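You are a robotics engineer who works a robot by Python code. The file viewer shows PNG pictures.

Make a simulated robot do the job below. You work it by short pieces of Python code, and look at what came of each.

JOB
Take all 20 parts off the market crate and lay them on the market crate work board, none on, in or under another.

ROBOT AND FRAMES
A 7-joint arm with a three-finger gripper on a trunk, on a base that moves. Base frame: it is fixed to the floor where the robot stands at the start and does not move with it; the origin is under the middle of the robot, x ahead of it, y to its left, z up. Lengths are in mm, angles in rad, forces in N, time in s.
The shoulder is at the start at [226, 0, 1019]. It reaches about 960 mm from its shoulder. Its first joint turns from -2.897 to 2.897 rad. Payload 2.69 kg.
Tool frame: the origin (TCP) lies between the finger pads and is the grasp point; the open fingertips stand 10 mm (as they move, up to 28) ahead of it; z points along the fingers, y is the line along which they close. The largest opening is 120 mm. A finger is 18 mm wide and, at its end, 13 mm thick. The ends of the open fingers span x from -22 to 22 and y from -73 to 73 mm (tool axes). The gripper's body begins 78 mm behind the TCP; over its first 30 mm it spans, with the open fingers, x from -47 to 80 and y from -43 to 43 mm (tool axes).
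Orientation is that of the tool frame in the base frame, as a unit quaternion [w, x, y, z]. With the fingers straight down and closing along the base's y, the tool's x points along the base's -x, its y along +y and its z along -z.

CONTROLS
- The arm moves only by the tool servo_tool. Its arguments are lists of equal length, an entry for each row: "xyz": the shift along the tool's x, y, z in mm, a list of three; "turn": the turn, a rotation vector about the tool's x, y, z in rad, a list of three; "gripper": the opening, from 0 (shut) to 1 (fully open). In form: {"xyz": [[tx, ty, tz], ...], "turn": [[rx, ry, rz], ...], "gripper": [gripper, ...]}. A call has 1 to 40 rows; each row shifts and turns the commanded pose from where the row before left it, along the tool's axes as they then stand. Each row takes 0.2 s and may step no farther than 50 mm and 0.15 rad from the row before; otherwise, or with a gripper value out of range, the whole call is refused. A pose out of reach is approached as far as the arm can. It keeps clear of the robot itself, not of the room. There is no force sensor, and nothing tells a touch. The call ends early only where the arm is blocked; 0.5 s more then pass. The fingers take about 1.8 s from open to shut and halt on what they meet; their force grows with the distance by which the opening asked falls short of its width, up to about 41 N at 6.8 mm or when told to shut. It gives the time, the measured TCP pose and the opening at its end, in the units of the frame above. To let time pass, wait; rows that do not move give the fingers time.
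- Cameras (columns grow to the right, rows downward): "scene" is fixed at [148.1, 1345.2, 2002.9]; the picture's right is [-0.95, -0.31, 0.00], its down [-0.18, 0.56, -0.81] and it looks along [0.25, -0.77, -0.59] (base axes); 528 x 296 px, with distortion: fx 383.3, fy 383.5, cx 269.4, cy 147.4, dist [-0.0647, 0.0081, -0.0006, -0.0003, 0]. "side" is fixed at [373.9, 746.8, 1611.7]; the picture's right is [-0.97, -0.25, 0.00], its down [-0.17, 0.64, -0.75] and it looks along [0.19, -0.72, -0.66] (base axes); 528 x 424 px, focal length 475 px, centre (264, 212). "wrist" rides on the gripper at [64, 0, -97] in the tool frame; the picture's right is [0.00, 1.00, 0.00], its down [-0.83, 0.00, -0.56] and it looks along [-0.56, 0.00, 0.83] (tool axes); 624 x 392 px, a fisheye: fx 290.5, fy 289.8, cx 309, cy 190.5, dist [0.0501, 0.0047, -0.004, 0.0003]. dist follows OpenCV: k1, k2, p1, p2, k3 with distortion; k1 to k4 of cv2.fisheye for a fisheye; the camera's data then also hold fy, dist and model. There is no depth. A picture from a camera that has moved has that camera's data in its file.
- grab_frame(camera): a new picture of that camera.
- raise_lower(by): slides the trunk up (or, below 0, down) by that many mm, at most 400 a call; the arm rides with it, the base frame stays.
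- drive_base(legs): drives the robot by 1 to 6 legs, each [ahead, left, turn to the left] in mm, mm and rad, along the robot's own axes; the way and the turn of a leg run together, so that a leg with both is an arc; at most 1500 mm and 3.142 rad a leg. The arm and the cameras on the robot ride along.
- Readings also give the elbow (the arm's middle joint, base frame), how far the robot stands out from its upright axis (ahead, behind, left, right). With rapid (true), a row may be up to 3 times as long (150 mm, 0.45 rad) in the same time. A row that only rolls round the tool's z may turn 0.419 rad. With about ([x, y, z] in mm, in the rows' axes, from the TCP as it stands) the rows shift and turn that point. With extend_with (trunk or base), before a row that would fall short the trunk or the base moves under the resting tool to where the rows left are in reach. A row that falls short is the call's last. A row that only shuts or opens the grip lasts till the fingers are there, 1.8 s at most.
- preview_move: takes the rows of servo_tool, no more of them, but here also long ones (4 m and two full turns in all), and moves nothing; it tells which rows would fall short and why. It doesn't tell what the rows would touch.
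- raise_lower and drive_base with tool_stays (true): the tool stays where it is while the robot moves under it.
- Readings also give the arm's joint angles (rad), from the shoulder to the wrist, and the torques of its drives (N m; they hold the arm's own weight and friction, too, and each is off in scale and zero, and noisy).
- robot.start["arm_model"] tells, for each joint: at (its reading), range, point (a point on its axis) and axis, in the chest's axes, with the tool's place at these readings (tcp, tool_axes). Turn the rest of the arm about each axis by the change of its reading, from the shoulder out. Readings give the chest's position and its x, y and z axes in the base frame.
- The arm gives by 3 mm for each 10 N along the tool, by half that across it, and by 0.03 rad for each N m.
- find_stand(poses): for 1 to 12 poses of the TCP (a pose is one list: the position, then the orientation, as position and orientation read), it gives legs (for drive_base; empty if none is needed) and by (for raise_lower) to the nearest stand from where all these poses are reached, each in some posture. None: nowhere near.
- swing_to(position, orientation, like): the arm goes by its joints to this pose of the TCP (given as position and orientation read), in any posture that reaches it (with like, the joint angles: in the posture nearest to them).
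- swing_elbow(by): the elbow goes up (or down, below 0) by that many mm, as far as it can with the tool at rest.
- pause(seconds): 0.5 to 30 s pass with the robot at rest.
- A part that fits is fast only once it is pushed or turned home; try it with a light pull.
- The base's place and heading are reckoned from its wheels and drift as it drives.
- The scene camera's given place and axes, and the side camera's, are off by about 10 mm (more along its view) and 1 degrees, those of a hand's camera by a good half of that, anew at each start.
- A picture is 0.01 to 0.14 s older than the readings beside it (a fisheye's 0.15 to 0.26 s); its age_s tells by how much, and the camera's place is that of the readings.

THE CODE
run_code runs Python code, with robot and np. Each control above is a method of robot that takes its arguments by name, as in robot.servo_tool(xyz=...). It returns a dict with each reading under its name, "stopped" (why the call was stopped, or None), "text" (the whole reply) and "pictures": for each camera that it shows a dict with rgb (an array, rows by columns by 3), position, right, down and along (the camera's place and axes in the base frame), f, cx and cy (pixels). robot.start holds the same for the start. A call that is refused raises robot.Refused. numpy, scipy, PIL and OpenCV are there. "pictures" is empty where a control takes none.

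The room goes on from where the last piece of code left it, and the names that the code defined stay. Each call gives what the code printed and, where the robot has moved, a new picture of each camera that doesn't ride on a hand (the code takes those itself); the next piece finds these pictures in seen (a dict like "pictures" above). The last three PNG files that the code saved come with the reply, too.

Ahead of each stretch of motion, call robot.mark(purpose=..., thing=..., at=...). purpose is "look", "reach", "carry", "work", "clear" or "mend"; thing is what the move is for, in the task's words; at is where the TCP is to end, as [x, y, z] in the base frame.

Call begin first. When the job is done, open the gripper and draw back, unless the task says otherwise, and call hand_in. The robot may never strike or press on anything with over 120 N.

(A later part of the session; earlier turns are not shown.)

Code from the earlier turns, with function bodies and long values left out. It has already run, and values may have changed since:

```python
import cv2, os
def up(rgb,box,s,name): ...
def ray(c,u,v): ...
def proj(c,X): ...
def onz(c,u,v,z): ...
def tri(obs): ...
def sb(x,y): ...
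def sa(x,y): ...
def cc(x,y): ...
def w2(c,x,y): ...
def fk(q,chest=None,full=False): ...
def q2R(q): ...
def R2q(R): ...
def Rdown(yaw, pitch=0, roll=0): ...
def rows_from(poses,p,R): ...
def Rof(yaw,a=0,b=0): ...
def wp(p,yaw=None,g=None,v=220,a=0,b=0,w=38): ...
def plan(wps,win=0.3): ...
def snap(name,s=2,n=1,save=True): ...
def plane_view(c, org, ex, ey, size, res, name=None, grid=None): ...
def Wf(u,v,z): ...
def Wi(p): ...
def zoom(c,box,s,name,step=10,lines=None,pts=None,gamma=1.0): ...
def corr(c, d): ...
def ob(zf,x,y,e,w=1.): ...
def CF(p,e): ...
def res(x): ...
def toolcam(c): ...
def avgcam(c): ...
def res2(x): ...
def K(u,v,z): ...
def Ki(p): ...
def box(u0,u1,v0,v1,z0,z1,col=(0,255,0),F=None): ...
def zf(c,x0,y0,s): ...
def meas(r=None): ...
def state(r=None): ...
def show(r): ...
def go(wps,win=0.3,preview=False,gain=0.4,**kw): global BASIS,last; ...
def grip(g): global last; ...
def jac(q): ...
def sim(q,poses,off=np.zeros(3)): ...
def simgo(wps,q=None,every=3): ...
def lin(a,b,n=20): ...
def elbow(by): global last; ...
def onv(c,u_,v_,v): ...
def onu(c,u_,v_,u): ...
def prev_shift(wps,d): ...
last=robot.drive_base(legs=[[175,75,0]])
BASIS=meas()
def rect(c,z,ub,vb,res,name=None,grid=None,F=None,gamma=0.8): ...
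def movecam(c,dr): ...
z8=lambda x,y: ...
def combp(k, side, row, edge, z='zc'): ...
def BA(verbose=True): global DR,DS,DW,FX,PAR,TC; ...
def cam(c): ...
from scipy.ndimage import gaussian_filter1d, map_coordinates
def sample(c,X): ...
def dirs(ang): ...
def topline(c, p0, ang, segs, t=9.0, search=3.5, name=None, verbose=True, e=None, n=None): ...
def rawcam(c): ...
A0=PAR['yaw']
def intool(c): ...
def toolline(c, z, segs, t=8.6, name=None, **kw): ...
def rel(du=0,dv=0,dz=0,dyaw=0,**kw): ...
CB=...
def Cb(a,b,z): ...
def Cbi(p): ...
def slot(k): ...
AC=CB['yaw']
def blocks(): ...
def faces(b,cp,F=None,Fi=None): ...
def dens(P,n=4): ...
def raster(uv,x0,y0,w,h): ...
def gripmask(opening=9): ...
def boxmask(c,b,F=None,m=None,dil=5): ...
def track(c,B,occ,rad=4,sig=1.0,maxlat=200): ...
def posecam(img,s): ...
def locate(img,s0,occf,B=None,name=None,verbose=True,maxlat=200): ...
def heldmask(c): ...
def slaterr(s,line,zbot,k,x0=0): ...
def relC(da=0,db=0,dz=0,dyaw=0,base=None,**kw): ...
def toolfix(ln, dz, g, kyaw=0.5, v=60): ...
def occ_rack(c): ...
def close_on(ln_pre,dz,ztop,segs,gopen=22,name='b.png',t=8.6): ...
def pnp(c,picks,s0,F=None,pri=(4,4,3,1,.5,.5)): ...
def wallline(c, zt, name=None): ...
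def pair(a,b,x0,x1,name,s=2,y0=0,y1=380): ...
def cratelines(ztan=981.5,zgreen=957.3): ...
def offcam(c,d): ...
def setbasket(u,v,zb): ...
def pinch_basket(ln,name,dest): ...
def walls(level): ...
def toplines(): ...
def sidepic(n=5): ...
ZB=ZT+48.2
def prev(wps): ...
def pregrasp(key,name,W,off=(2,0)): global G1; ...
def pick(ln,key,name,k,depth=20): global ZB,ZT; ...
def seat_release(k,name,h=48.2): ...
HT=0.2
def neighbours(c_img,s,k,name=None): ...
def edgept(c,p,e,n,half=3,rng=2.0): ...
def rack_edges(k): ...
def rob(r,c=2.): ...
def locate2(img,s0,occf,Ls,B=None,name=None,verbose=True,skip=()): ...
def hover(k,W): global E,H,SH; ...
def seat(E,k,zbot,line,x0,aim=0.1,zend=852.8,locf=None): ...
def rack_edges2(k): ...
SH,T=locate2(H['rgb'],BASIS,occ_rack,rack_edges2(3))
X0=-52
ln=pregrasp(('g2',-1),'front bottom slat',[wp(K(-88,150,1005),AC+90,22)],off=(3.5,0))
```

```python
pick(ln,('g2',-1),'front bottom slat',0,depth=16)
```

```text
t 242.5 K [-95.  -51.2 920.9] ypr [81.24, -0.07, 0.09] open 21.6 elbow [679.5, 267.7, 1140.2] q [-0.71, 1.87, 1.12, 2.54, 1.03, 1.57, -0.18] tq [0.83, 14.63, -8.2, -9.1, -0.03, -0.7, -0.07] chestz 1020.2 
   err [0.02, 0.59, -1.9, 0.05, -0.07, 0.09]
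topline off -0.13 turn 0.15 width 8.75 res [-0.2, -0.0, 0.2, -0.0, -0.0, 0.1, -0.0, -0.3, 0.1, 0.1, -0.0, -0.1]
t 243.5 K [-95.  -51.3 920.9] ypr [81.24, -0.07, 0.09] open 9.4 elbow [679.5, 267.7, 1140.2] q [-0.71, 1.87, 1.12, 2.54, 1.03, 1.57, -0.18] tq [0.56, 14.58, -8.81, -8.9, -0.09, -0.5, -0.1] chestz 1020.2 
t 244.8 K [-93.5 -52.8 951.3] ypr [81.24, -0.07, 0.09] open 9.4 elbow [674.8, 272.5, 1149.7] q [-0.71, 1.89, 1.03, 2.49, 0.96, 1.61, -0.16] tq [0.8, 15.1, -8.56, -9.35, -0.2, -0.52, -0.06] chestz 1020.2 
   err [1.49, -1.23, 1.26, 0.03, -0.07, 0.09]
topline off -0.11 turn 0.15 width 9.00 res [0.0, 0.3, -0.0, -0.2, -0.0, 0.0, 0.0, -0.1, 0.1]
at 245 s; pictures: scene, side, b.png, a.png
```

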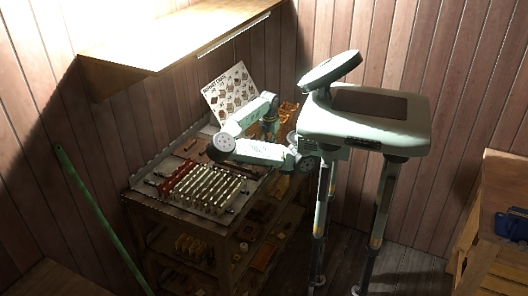

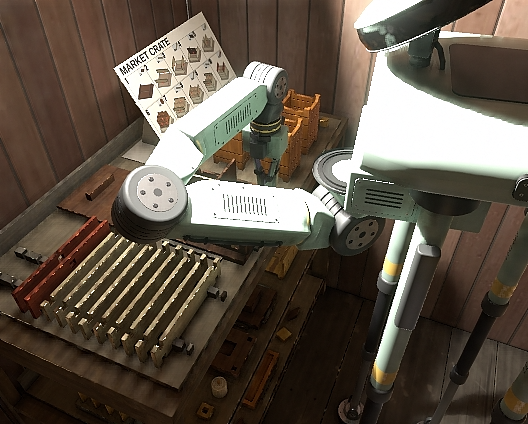

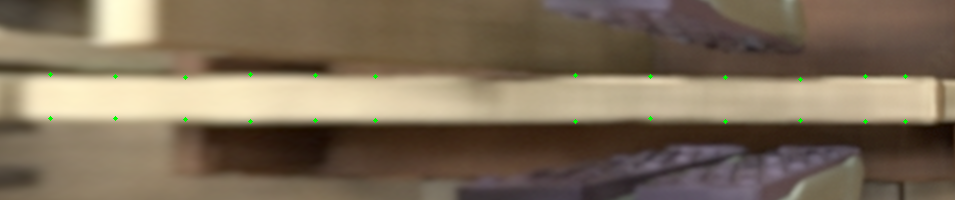

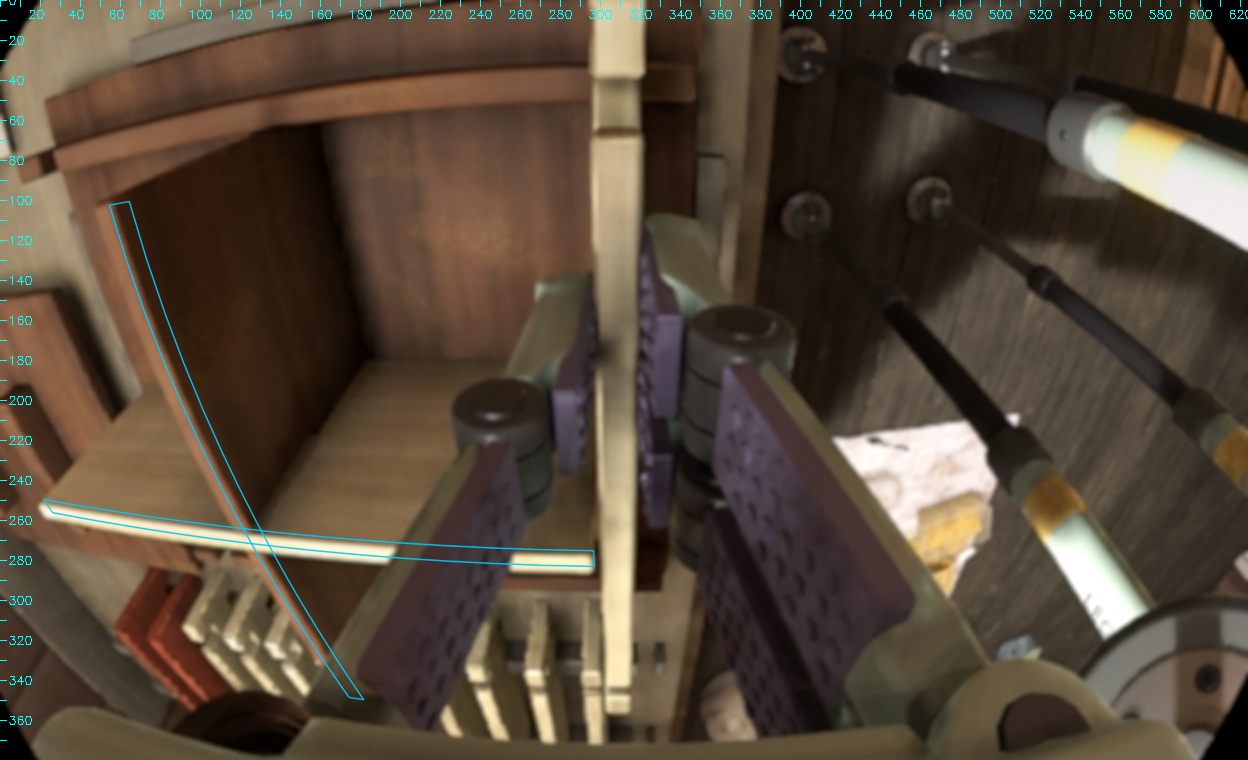

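```python
hover(0,[rel(dz=10,du=-2,v=60),rel(du=-9,dz=62,v=130),wp(K(-107,130,1012)),wp(Cb(slot(0)+1,X0-12,1000))])
```

```text
t 248.1 K [-113.7  225.5  932.9] ypr [81.24, -0.07, 0.09] open 9.4 elbow [342.4, 419.0, 1106.5] q [-1.83, 1.75, 1.06, 2.51, 1.05, 1.71, 0.95] tq [-0.06, 16.09, -9.43, -7.37, -0.14, -0.62, -0.05] chestz 1019.6 
   err [0.04, -0.14, -0.04, -0.01, -0.07, 0.09]
blocks [] true-minus-assumed [-0.16, 0.1, 1.74, 0.22, -0.33, -0.0]
    blk+ [0.3]
    blk- [-0.3]
    slat3 [-0.4, -0.3, -0.2, -0.2, 0.1, -0.2, 0.1, -0.2, 0.7, -0.1]
    slat2 [-1.0, -0.8, -0.8, -0.9, -0.6, -0.4, -0.4, -0.8]
    slat1 [-0.0, 0.4, -0.1, 0.1, 0.7, 0.3, 0.1]
topline off -0.04 turn 0.18 width 9.00 res [0.0, 0.0, -0.0, 0.0, -0.1, 0.0, -0.0, -0.0, 0.0]
hover [[-0.18, -64.59, 875.15], [-0.23, 65.41, 875.96]]
at 248 s; pictures: scene, side, hov.png
```

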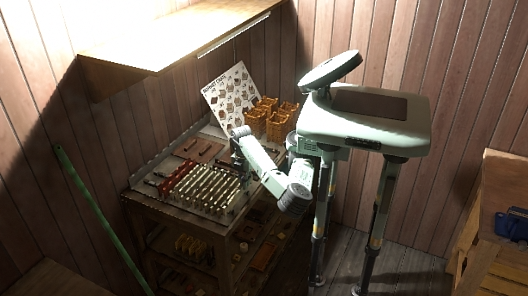

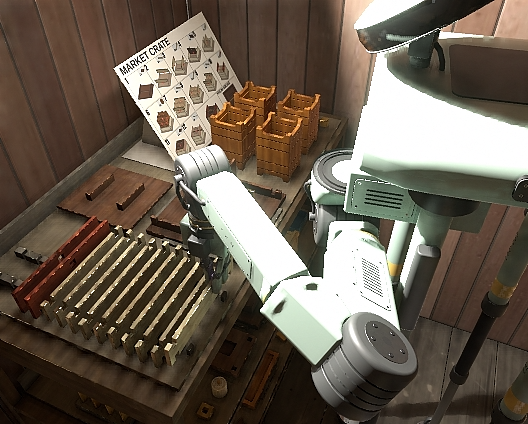

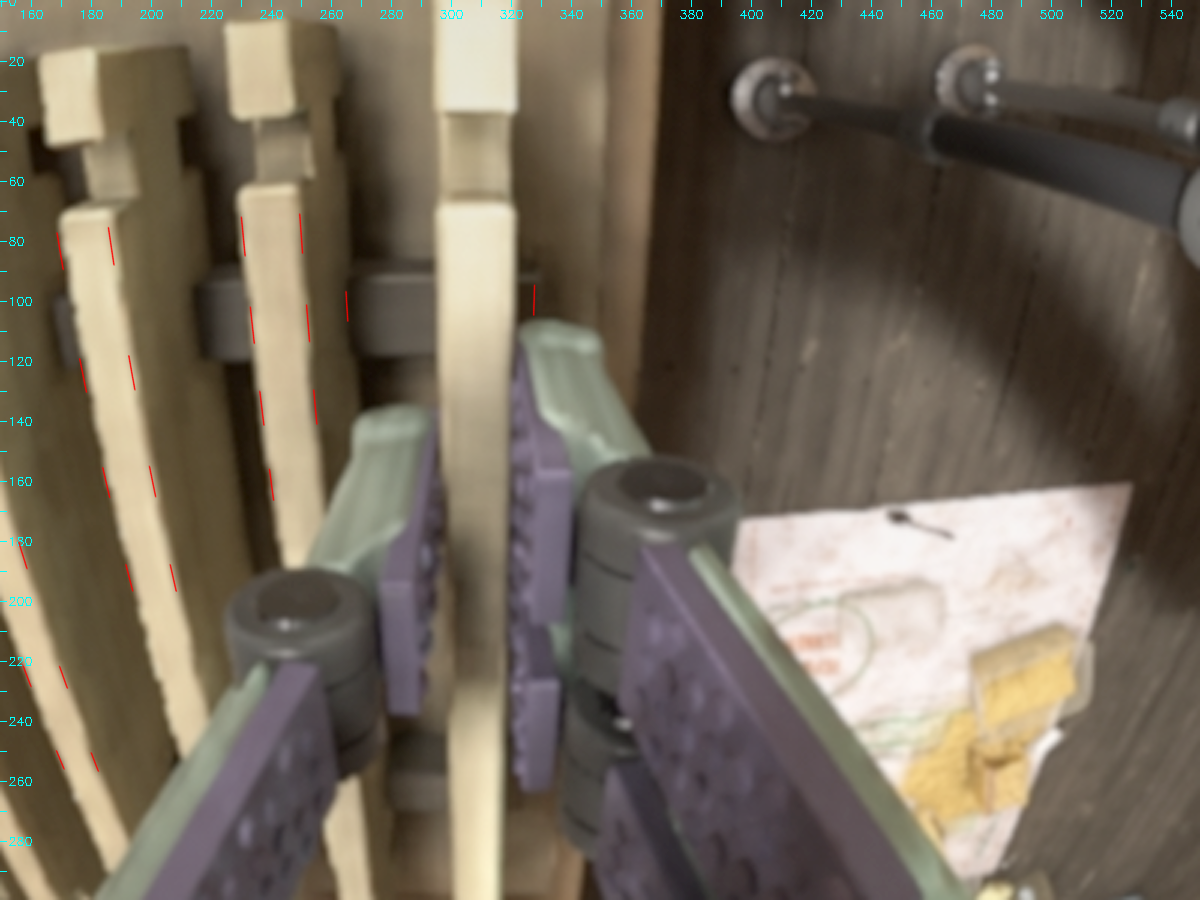

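```python
E=slaterr(SH,(-0.1,HT),ZB,0,X0)
seat_release(0,'front bottom slat')
ZD=954.5
robot.mark(purpose='reach',thing='upper divider',at=K(33,0,ZD+5).tolist())
go([relC(dz=42,v=130),wp(K(-75,170,1005),AC+68,20),wp(K(33,0,1016),A0+0.4),wp(K(33,0,ZD+41),v=90)],win=0.4)
G1=avgcam(snap('g',n=4,save=True))
DS1=[-50,-40,-30,-15,0,15,45,55,62]
ln=toolline(G1,BASIS[2]-ZD,DS1,t=6,name='b.png')
```

```text
t 249.5 K [-113.7  224.8  912.4] ypr [81.24, 0.01, 0.16] open 9.4 elbow [340.9, 424.5, 1091.8] q [-1.83, 1.73, 1.12, 2.54, 1.1, 1.68, 0.95] tq [0.0, 15.56, -9.03, -6.91, 0.01, -0.65, -0.05] chestz 1019.6 
   err [-0.16, -0.8, 0.27, -0.01, 0.04, 0.13]
seated [[-0.14, -64.61, 855.66], [0.0, 65.39, 856.45]]
t 250.0 K [-113.7  224.8  912.4] ypr [81.24, 0.01, 0.16] open 17.5 elbow [340.9, 424.5, 1091.8] q [-1.83, 1.73, 1.12, 2.54, 1.1, 1.68, 0.95] tq [0.66, 16.52, -9.34, -7.43, -0.19, -0.55, -0.06] chestz 1019.6 
t 253.9 K [ 32.6   0.2 998.7] ypr [-8.95, 0.24, 0.1] open 19.7 elbow [655.2, 292.0, 1143.4] q [-0.8, 1.88, 1.11, 2.14, 1.05, 1.77, 1.83] tq [-0.53, 17.28, -11.32, -7.52, -0.2, -0.6, -0.11] chestz 1019.7 
   err [-0.4, 0.22, 3.2, -0.07, 0.24, 0.1]
topline off 0.63 turn 0.15 width 6.40 res [0.0, 0.1, -0.1, 0.0, 0.7, -0.1, -0.2, 0.0, 0.1]
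at 254 s; pictures: scene, side, seat.png, g.png, b.png
```

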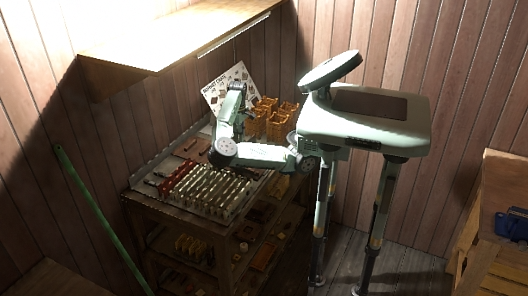

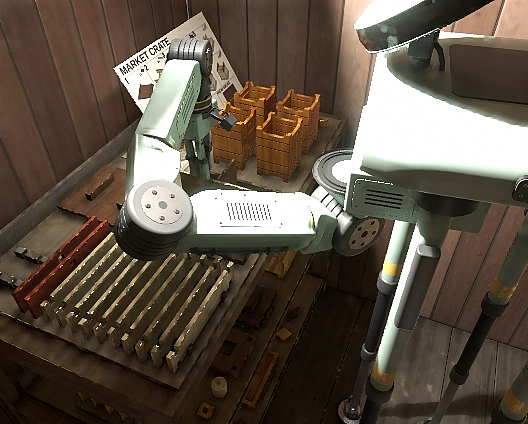

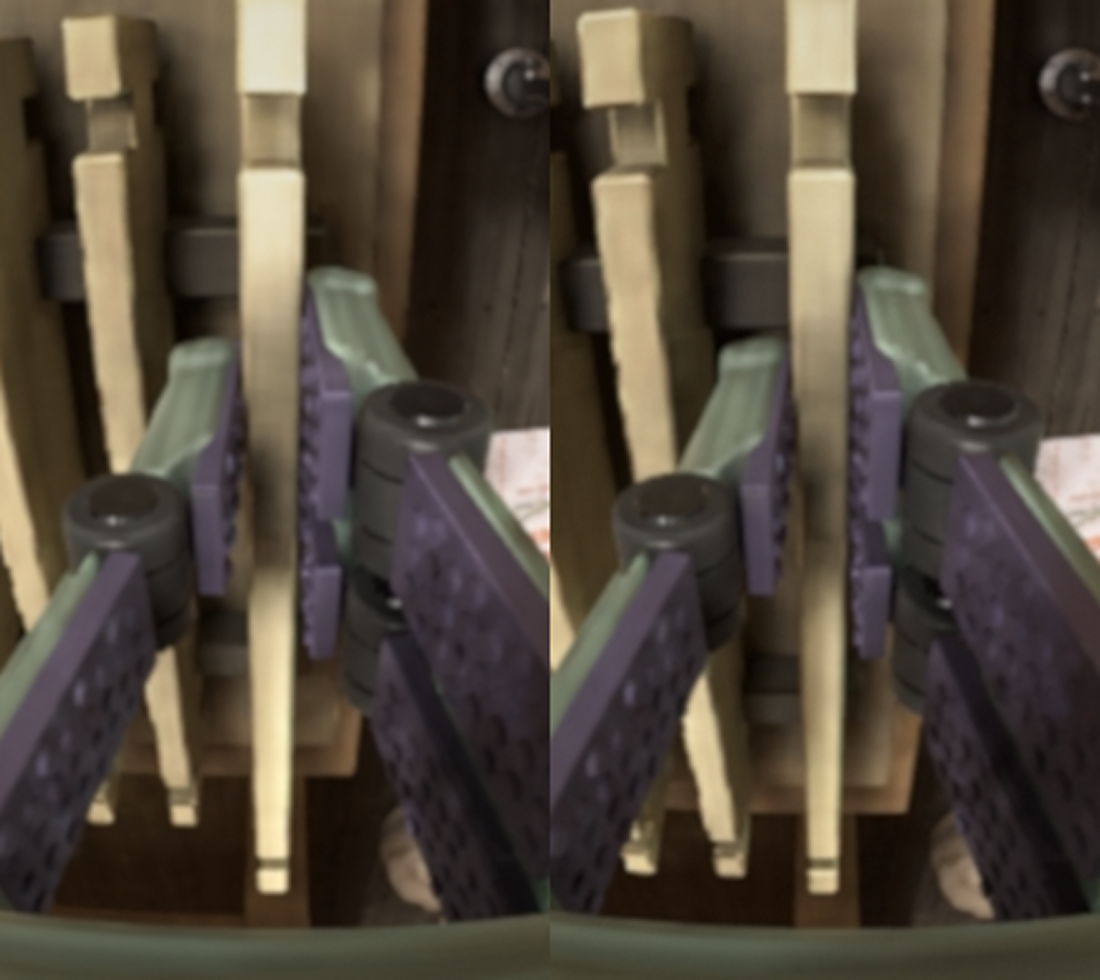

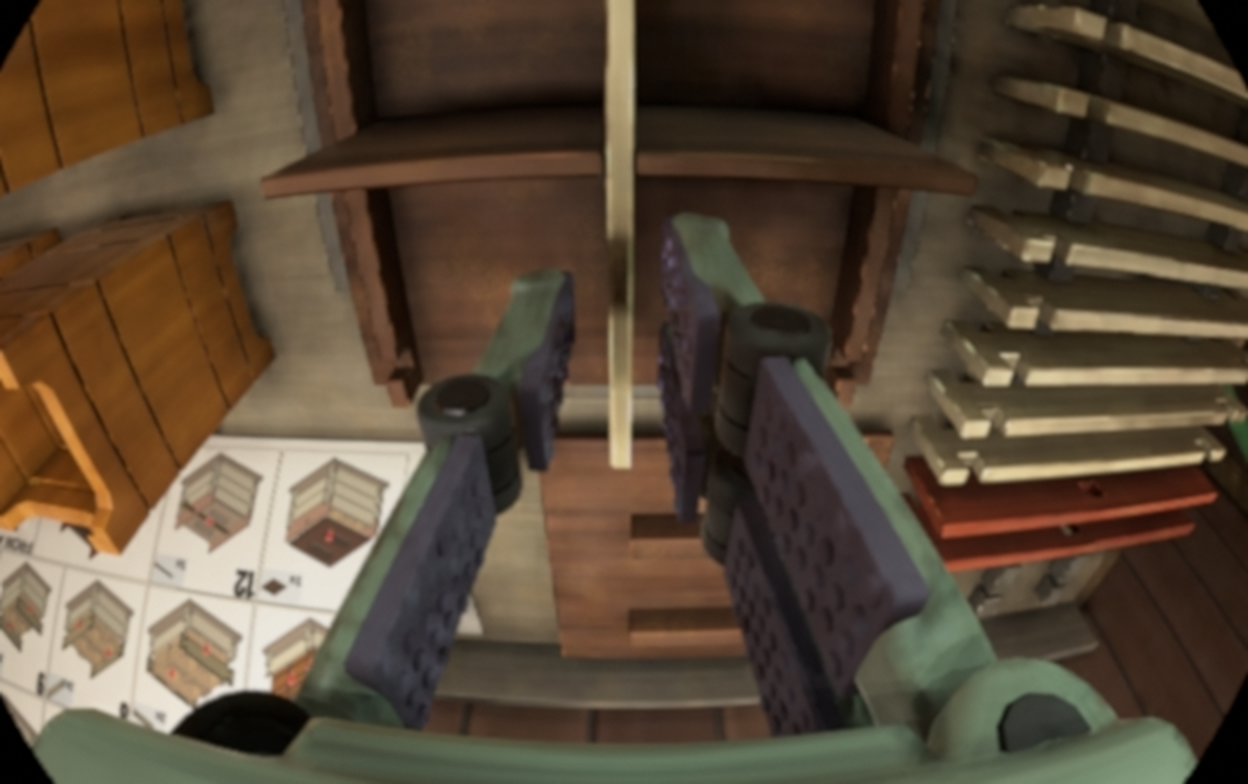

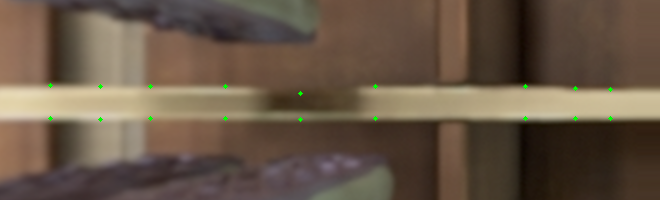

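```python
go([toolfix(ln,ZD+5-BASIS[2],18,kyaw=0.6)],win=0.2)
c=avgcam(snap('g2',n=3,save=False)); l2=toolline(c,BASIS[2]-ZD,DS1,t=6.2,name='b.png')
assert abs(l2[0])<3 and abs(l2[1])<2.5
if abs(l2[0])>0.9 or abs(l2[1]-HT)>0.9: go([toolfix((l2[0]*1.2,l2[1]),0,11,kyaw=0.6)],win=0.1,gain=0)
grip(0); assert 4<last['opening']<8
ZT=BASIS[2]-ZD; ZB=BASIS[2]-864; print(ZT,ZB)
a=avgcam(snap('g3',n=2,save=False))
robot.mark(purpose='carry',thing='upper divider',at=Cb(266.8,40,852.5+ZB).tolist())
go([rel(dz=25,v=30)],gain=0.1,win=0.2)
b=avgcam(snap('g4',n=2,save=False)); toolline(b,ZT,[-50,-42,-34,30,40,50,60],t=6.2)
Ld=box(-3,3,-92,92,ZD,ZD,col=(0,200,255))[:4]+box(-3,-3,-92,92,864,864,col=(0,200,255))[:4]
zoom(offcam(b,(-2,0,0)),(0,0,624,380),2,'a.png',lines=Ld,gamma=0.8)
```

```text
t 255.3 K [ 33.7  -0.3 959.3] ypr [-8.95, -0.34, 0.03] open 18.0 elbow [656.6, 300.6, 1124.9] q [-0.81, 1.84, 1.18, 2.2, 1.13, 1.72, 1.82] tq [0.07, 17.75, -11.66, -7.12, -0.15, -0.57, -0.01] chestz 1019.7 
   err [0.86, -1.03, -0.2, -0.07, -0.34, 0.03]
topline off -0.31 turn 0.09 width 5.55 res [0.1, -0.0, -0.0, 0.4, -0.0, -0.1, -0.0, 0.2]
t 256.3 K [ 33.7  -0.3 959.2] ypr [-8.95, -0.34, 0.03] open 5.9 elbow [656.6, 300.6, 1124.9] q [-0.81, 1.84, 1.18, 2.2, 1.13, 1.72, 1.82] tq [0.37, 18.36, -11.4, -7.19, -0.09, -0.6, -0.07] chestz 1019.7 
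4.920254923613356 95.42025492361336
t 257.9 K [ 34.2  -0.4 983.6] ypr [-8.95, 0.22, -0.13] open 5.9 elbow [658.7, 295.9, 1138.9] q [-0.81, 1.87, 1.13, 2.16, 1.07, 1.74, 1.84] tq [0.32, 18.84, -11.99, -7.95, -0.21, -0.48, -0.04] chestz 1020.4 
   err [1.04, -0.73, -0.82, -0.04, 0.22, -0.13]
topline off -0.16 turn 0.27 width 5.80 res [0.1, -0.0, -0.1, 0.3, 0.3, -0.0, -0.1]
at 258 s; pictures: scene, side, b.png, a.png
```

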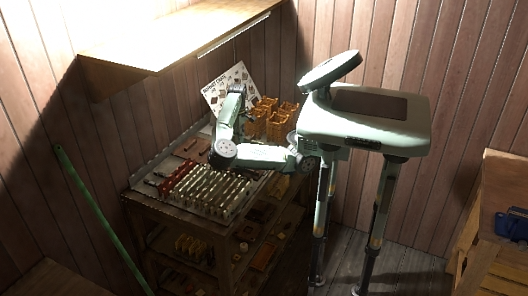

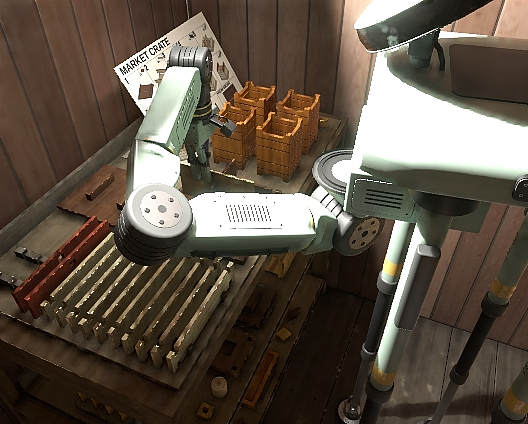

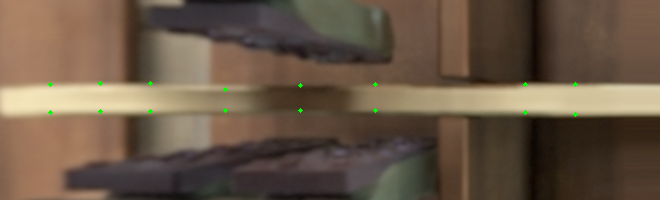

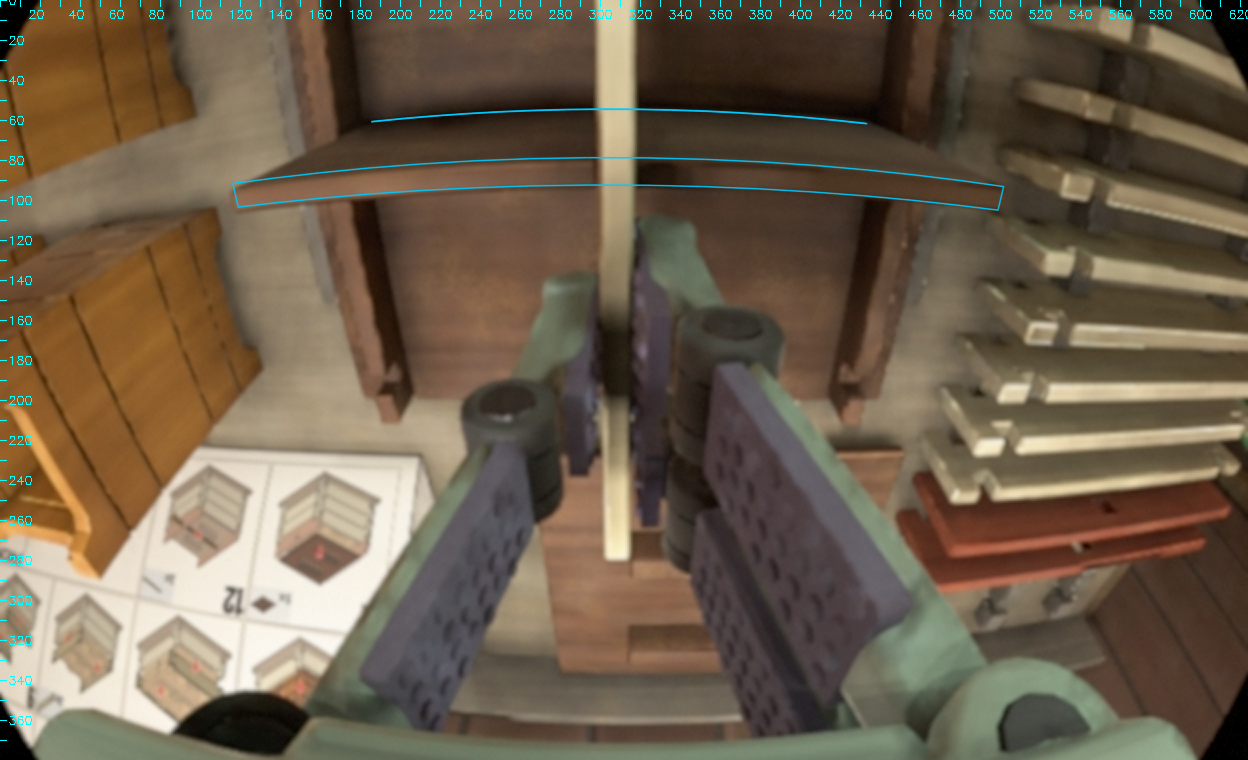

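```python
go([rel(dz=30,v=35),rel(dz=80,v=55)],gain=0.2,win=0.2)
b=avgcam(snap('g5',n=2,save=False))
zoom(offcam(b,(-2,0,0)),(0,0,624,380),2,'a.png',lines=Ld,gamma=0.8)
DSL=[226.4,266.8]; DBL=[(201,222.7),(230.1,263.1),(270.5,292)]
def dblocks(): return [dict(b=(a0,a1,bc-7.9,bc+7.9,CB['z0'],CB['zc']),row=r,k=k) for r,bc in ((-1,5.3),(1,77.4)) for k,(a0,a1) in enumerate(DBL)]
zh=874+ZB
W=[wp(K(110,150,1066),A0+45),wp(Cb(185,10,1035),AC+85),wp(Cb(235,36,1020),AC+90,v=160),wp(Cb(266.8,40,zh+24),v=120),wp(Cb(266.8,40,zh),v=60)]
go(W,win=0.4,preview=True); simgo(W)
```

```text
t 260.4 K [  32.8    0.6 1063.3] ypr [-8.95, 0.22, -0.13] open 5.9 elbow [653.9, 283.3, 1173.2] q [-0.78, 1.96, 1.0, 2.01, 0.95, 1.87, 1.86] tq [0.25, 17.45, -10.13, -8.44, -0.09, -0.6, -0.15] chestz 1020.4 
   err [-0.44, 0.33, -1.04, -0.04, 0.22, -0.13]
19 rows every row is in reach
[  37.4    8.4 1064.2] elbowK [ -97.6  320.  1174.4] [-0.8, 1.96, 1.0, 2.0, 0.95, 1.87, 1.85] 0.0
[  73.7   79.2 1065.1] elbowK [-133.9  347.  1173.4] [-0.94, 1.96, 1.06, 1.91, 1.01, 1.88, 1.73] 0.0
[ 114.1  152.9 1064.5] elbowK [-156.3  358.7 1175.4] [-1.02, 1.98, 1.14, 1.76, 1.07, 1.88, 1.6] 0.0
[ 180.4  228.9 1048.6] elbowK [-140.4  352.3 1170.9] [-0.98, 1.98, 1.3, 1.49, 1.17, 1.85, 1.5] 0.0
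[ 250.5  298.4 1030.5] elbowK [ -94.1  325.9 1159.1] [-0.82, 1.95, 1.45, 1.09, 1.27, 1.84, 1.45] 0.0
[312.2 320.9 995.9] elbowK [ -33.4  275.3 1134.4] [-0.58, 1.89, 1.56, 0.69, 1.37, 1.82, 1.59] 0.0
[317.2 321.6 969.4] elbowK [ -32.6  280.8 1121.8] [-0.59, 1.86, 1.57, 0.72, 1.38, 1.78, 1.58] 0.0
at 260 s; pictures: scene, side, a.png
```

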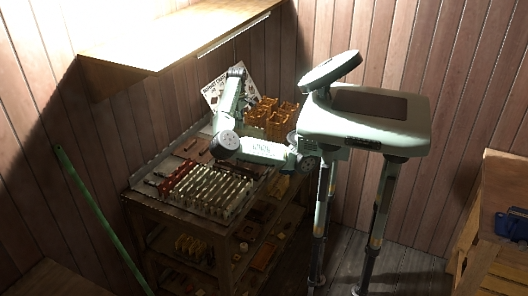

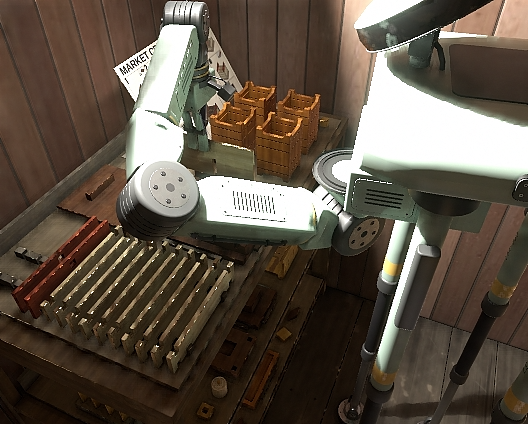

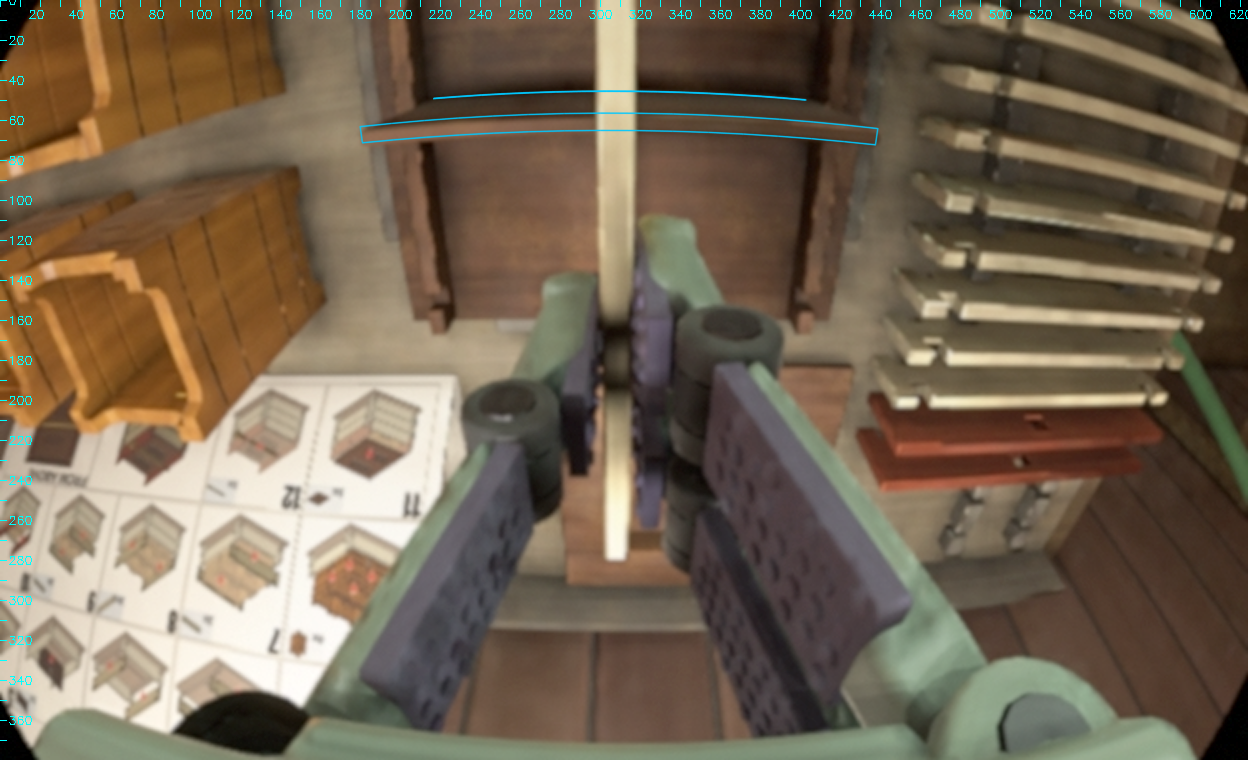

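```python
import inspect
robot.mark(purpose='carry',thing='upper divider',at=[float(x) for x in Cb(266.8,40,852.7+ZB)])
go(W,win=0.4)
H=avgcam(snap('h2',n=3))
print(Cbi(BASIS[:3]),BASIS[3]-AC-90)
s,T=locate(H['rgb'],BASIS,occ_rack,B=dblocks()+[b for b in blocks() if False],name='loc.png',verbose=2)
```

```text
t 264.4 K [315.7 322.1 969.8] ypr [81.24, -0.1, -0.24] open 5.9 elbow [704.8, 239.0, 1121.1] q [-0.6, 1.86, 1.57, 0.73, 1.38, 1.78, 1.58] tq [0.32, 35.8, -8.46, -4.13, -0.14, -0.56, -0.11] chestz 1019.4 
   err [-1.45, 0.49, 0.38, -0.01, -0.1, -0.24]
[266.2  40.2 969.6] -0.0036218845867779237
-1 0 [-0.11, -0.11] [0.23, 0.25]
-1 1 [1.27, 1.47] [0.29, 0.28]
-1 2 [-0.15, -0.21] [0.44, 0.52]
n 3 rms [0.74, 0.86] true-minus-assumed [1.28, 0.57, -1.5, 0.8, -0.03, -0.09]
at 264 s; pictures: scene, side, h2.png, loc.png
```

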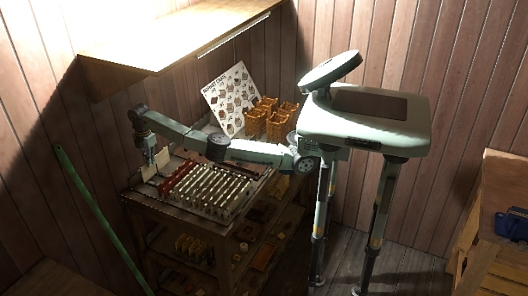

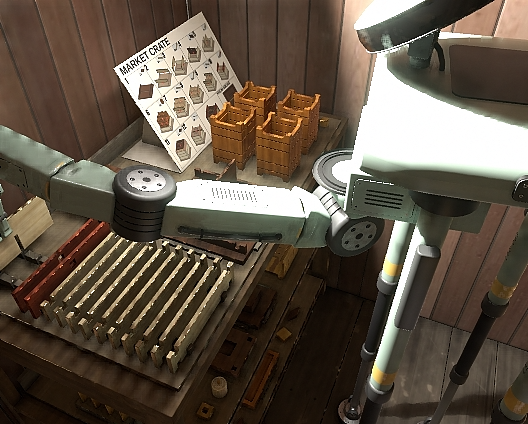

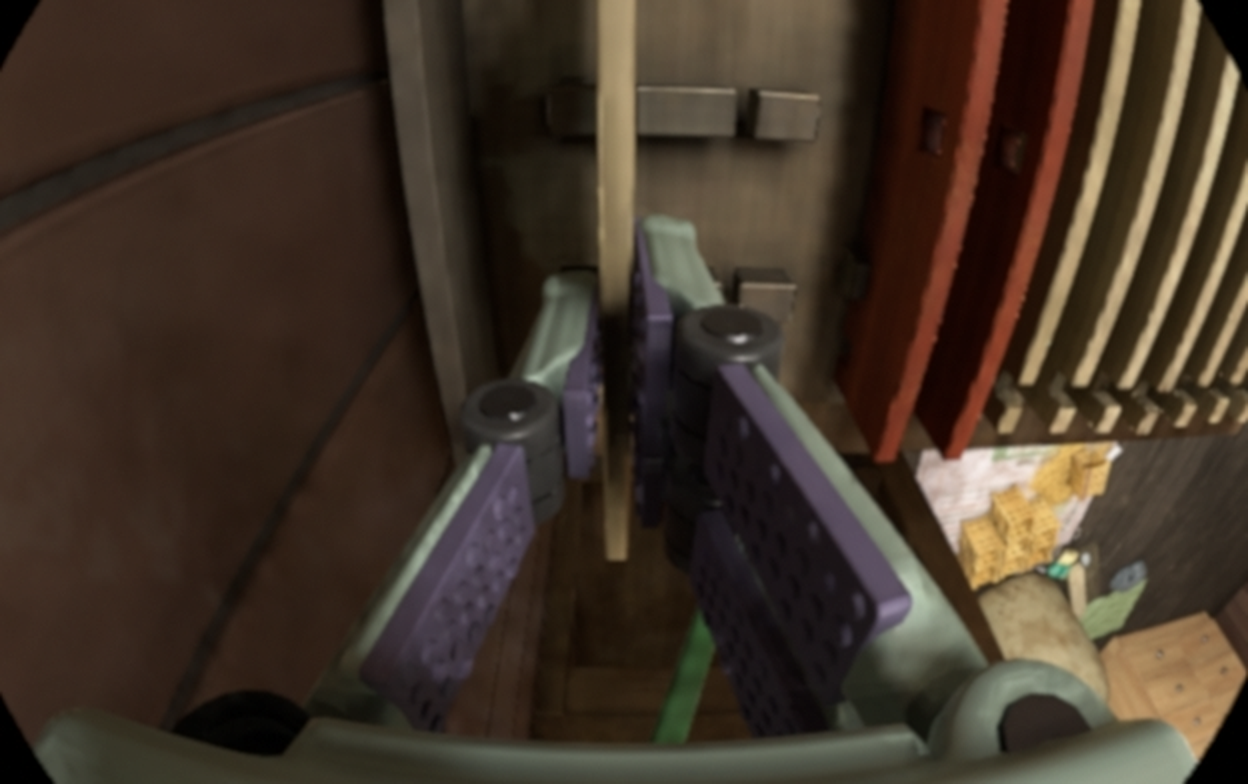

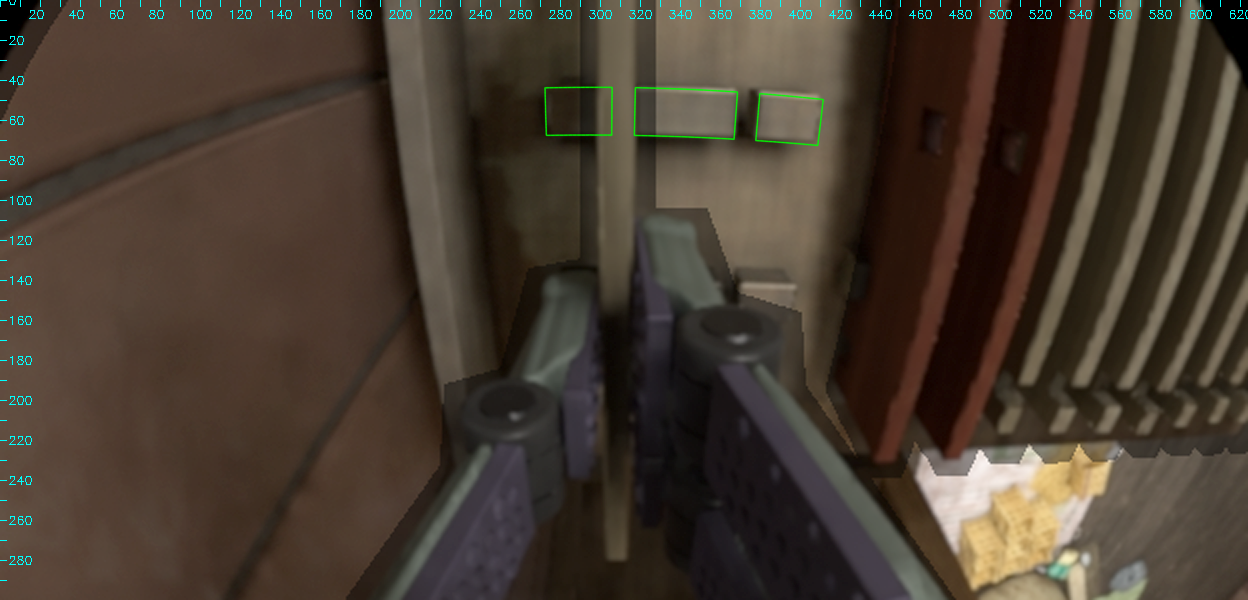

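```python
H=avgcam(snap('h2',n=7,save=False))
c=posecam(H['rgb'],BASIS)
zoom(c,(260,20,430,170),7,'z1.png',gamma=0.6)
ln=toolline(H,ZT,[(22,40),(40,60),(60,80),(-85,-55)],t=6,name='tl.png')
print(ln)
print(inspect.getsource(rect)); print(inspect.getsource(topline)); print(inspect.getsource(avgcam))
```

```text
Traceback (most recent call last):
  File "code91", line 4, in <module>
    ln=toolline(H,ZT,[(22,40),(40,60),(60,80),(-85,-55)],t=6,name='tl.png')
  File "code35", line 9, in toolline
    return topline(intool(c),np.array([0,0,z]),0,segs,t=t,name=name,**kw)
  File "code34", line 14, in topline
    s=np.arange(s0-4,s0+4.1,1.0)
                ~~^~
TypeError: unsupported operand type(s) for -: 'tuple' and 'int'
at 264 s; pictures: z1.png
```

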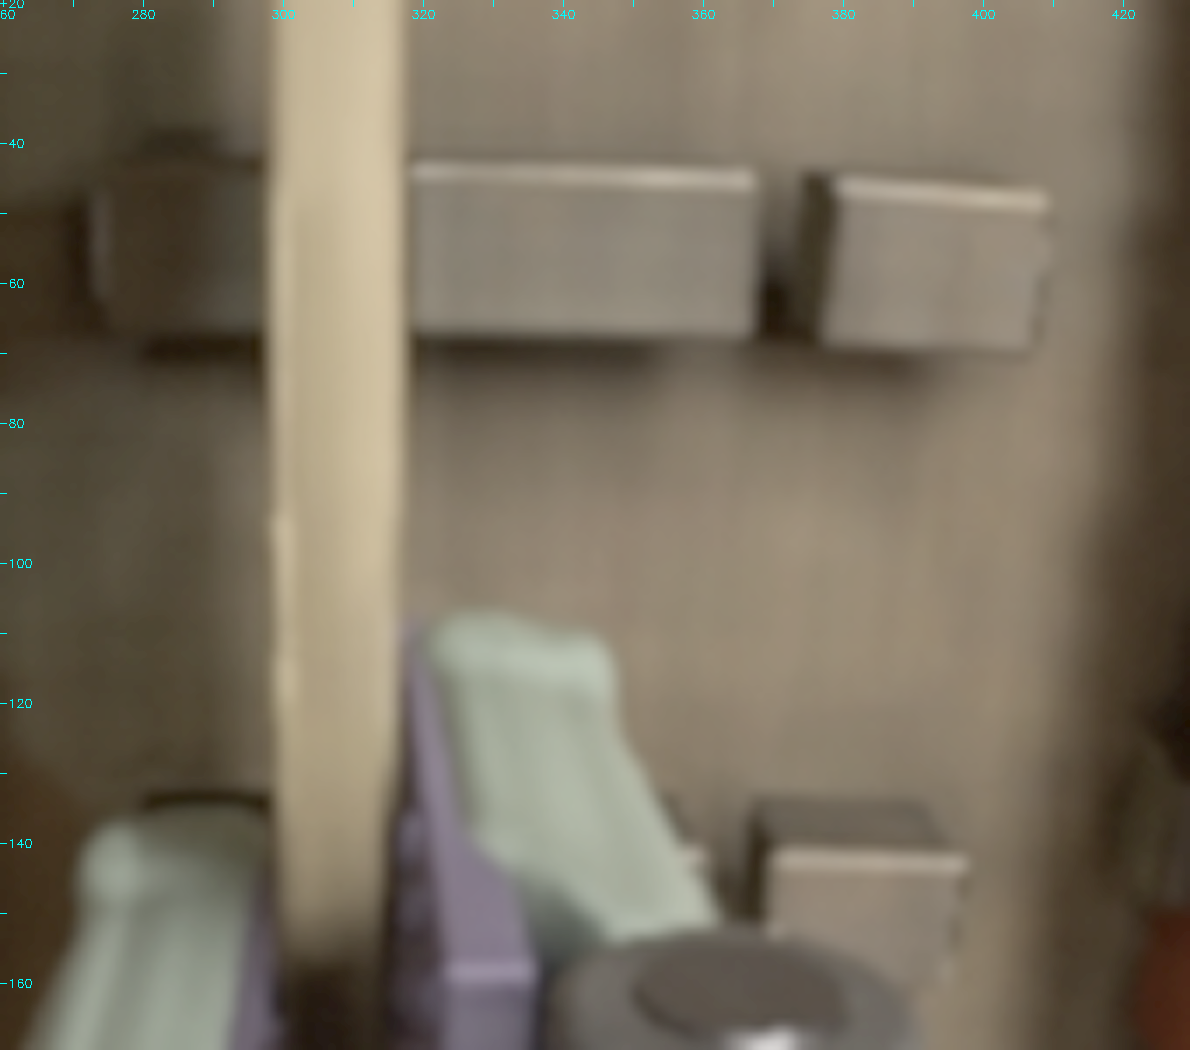

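```python
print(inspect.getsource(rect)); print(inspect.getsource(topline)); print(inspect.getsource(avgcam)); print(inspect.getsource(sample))
ln=toolline(H,ZT,[25,35,45,55,65,75,85,-45,-55],t=6,name='tl.png')
print(ln)
```

```text
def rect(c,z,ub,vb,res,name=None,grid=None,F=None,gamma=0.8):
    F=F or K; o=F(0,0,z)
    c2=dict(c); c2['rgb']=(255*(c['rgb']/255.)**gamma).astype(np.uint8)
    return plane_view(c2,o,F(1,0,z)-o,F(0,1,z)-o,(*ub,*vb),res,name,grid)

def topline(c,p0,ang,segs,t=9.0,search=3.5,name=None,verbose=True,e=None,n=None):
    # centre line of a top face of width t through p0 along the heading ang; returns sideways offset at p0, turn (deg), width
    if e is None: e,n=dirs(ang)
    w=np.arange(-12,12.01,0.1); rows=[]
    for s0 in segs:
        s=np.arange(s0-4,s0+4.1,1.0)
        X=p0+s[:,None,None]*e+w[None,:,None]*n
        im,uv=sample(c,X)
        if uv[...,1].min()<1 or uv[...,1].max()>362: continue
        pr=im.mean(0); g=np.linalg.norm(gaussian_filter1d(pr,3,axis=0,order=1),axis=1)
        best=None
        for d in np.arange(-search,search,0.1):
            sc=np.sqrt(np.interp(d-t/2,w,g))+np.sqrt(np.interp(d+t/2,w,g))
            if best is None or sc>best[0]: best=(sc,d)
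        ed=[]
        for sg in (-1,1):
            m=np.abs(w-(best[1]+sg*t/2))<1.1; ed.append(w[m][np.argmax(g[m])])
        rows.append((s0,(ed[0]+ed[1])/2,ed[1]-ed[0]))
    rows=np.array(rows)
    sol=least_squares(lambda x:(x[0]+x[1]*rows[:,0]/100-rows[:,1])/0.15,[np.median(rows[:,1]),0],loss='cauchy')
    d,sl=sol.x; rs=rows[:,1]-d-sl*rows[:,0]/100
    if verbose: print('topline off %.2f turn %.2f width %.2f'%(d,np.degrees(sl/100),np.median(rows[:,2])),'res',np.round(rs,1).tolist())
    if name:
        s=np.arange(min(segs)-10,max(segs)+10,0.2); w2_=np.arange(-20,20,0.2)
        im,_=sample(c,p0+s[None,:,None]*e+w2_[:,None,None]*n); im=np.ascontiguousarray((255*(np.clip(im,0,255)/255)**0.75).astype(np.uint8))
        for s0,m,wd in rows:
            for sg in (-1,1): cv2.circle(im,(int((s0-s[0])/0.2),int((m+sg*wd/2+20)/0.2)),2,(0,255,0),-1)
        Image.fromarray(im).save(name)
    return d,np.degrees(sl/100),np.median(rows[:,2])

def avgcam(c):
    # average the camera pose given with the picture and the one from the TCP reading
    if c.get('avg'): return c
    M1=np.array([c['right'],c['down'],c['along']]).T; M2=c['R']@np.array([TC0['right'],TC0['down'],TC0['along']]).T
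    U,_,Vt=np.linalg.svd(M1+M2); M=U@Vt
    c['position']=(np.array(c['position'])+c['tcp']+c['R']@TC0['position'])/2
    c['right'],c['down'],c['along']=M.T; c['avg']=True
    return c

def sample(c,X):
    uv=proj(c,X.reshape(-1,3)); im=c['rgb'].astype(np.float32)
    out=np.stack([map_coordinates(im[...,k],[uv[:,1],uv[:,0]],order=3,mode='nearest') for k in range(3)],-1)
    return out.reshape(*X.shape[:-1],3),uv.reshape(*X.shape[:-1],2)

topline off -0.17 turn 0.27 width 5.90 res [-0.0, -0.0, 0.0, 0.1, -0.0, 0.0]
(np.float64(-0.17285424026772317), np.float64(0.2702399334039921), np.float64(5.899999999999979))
at 264 s; pictures: tl.png
```

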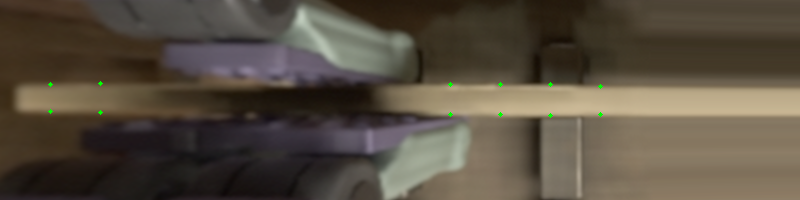

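```python
c=posecam(H['rgb'],BASIS)
ea,eb=dirs(CB['yaw'])
def prof(c,b0,b1,z,a0=190,a1=305):
    a=np.arange(a0,a1,0.1); bs=np.arange(b0,b1+.01,0.5)
    X=np.array([[Cb(x,b,z) for x in a] for b in bs])
    im,_=sample(c,X); return a,im.mean(0)
import matplotlib
matplotlib.use('Agg')
import matplotlib.pyplot as plt
fig,ax=plt.subplots(3,1,figsize=(14,11))
for (b0,b1),x in zip([(-3.5,-1.5),(1,10),(69,71.5)],ax):
    a,p=prof(c,b0,b1,866.3); x.plot(a,p.mean(1)); x.set_xticks(np.arange(190,305,5)); x.grid()
    g=gaussian_filter1d(p.mean(1),2,order=1)
    pk=[i for i in range(1,len(g)-1) if abs(g[i])>abs(g[i-1]) and abs(g[i])>=abs(g[i+1]) and abs(g[i])>0.35]
    print(b0,b1,[(round(a[i],1),round(g[i],1)) for i in pk])
plt.tight_layout(); plt.savefig('pr.png')
rect(c,866.3,(185,310),(-20,95),0.125,'r.png',grid=10,F=Cb,gamma=0.6)
print(topline(c,Cb(slot(11),0,906.2),AC+90,[-30,-15,0,15,30,45,60,75,90],t=8.6))
print(topline(c,Cb(slot(10),0,906.2),AC+90,[-30,-15,0,15,30,45,60,75,90],t=8.6))
```

```text
Traceback (most recent call last):
  File "code93", line 7, in <module>
    import matplotlib
ModuleNotFoundError: No module named 'matplotlib'
at 264 s; pictures: none, as the robot has not moved
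```

```python
for (b0,b1) in [(-3.5,-1.5),(1,10),(69,71.5),(72,76)]:
    a,p=prof(c,b0,b1,866.3)
    g=gaussian_filter1d(p.mean(1),2,order=1)
    pk=[i for i in range(1,len(g)-1) if abs(g[i])>abs(g[i-1]) and abs(g[i])>=abs(g[i+1]) and abs(g[i])>0.25]
    print(b0,b1,[(round(float(a[i]),1),round(float(g[i]),1)) for i in pk])
rect(c,866.3,(185,310),(-20,95),0.125,'r.png',grid=10,F=Cb,gamma=0.6)
print(topline(c,Cb(slot(11),0,906.2),AC+90,[-30,-15,0,15,30,45,60,75,90],t=8.6))
print(topline(c,Cb(slot(10),0,906.2),AC+90,[-30,-15,0,15,30,45,60,75,90],t=8.6))
```

```text
-3.5 -1.5 [(191.4, 1.1), (194.4, 0.6), (196.2, 0.3), (200.1, 2.3), (220.5, -3.9), (223.9, 2.3), (228.5, 2.9), (230.5, -0.3), (235.6, 0.3), (238.8, -0.4), (240.0, -0.4), (247.2, -0.3), (251.1, -0.3), (256.4, 0.4), (259.8, -1.7), (261.4, 4.8), (267.0, -0.6), (273.1, -4.8), (299.3, -0.3), (300.5, -0.3)]
1 10 [(192.2, 1.0), (200.2, 1.1), (206.8, -0.3), (216.4, -0.4), (220.4, -2.5), (227.8, 3.0), (230.7, 0.3), (257.1, 0.4), (259.5, -1.4), (261.2, 5.3), (266.9, -0.8), (269.7, -0.5), (271.2, 1.2), (273.3, -5.6), (276.0, -0.3), (278.5, -0.3), (288.3, 0.5), (290.0, -1.2), (292.8, 0.3)]
69 71.5 [(190.5, 0.6), (191.4, 0.7), (193.5, 0.6), (198.8, -0.5), (200.4, 1.4), (207.2, 0.3), (221.6, -3.0), (224.0, 0.8), (228.2, 4.0), (232.8, -0.5), (243.1, -1.0), (246.8, -0.5), (248.6, 0.4), (250.4, -0.3), (257.0, -2.3), (260.6, -0.7), (262.7, 3.0), (269.3, 0.3), (273.4, -2.2), (276.5, 0.8), (282.0, 0.5), (284.0, 0.3), (288.8, 1.1), (294.4, -2.6)]
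72 76 [(191.0, 0.7), (193.4, 0.7), (199.0, -0.3), (200.7, 0.8), (221.1, -2.9), (227.3, 3.2), (239.7, -1.4), (241.2, -1.4), (247.7, 1.4), (256.5, -2.4), (260.8, -1.2), (262.8, 2.3), (269.2, 0.3), (273.1, -1.5), (276.9, 1.4), (281.9, 0.3), (282.8, 0.3), (285.7, -0.3), (289.7, 1.0), (295.0, -2.1)]
topline off 1.23 turn -0.70 width 8.10 res [0.0, -0.5, 0.0, 0.1, -0.0, -0.0, 0.0, -0.3, 0.1]
(np.float64(1.2292591334472438), np.float64(-0.6973588014934113), np.float64(8.099999999999971))
topline off 1.57 turn -0.58 width 9.50 res [-0.0, 0.0, 0.5, -0.0, -0.1, -0.1, 0.2, 0.3, -0.1]
(np.float64(1.568529923698395), np.float64(-0.5803866097177366), np.float64(9.499999999999964))
at 264 s; pictures: r.png
```

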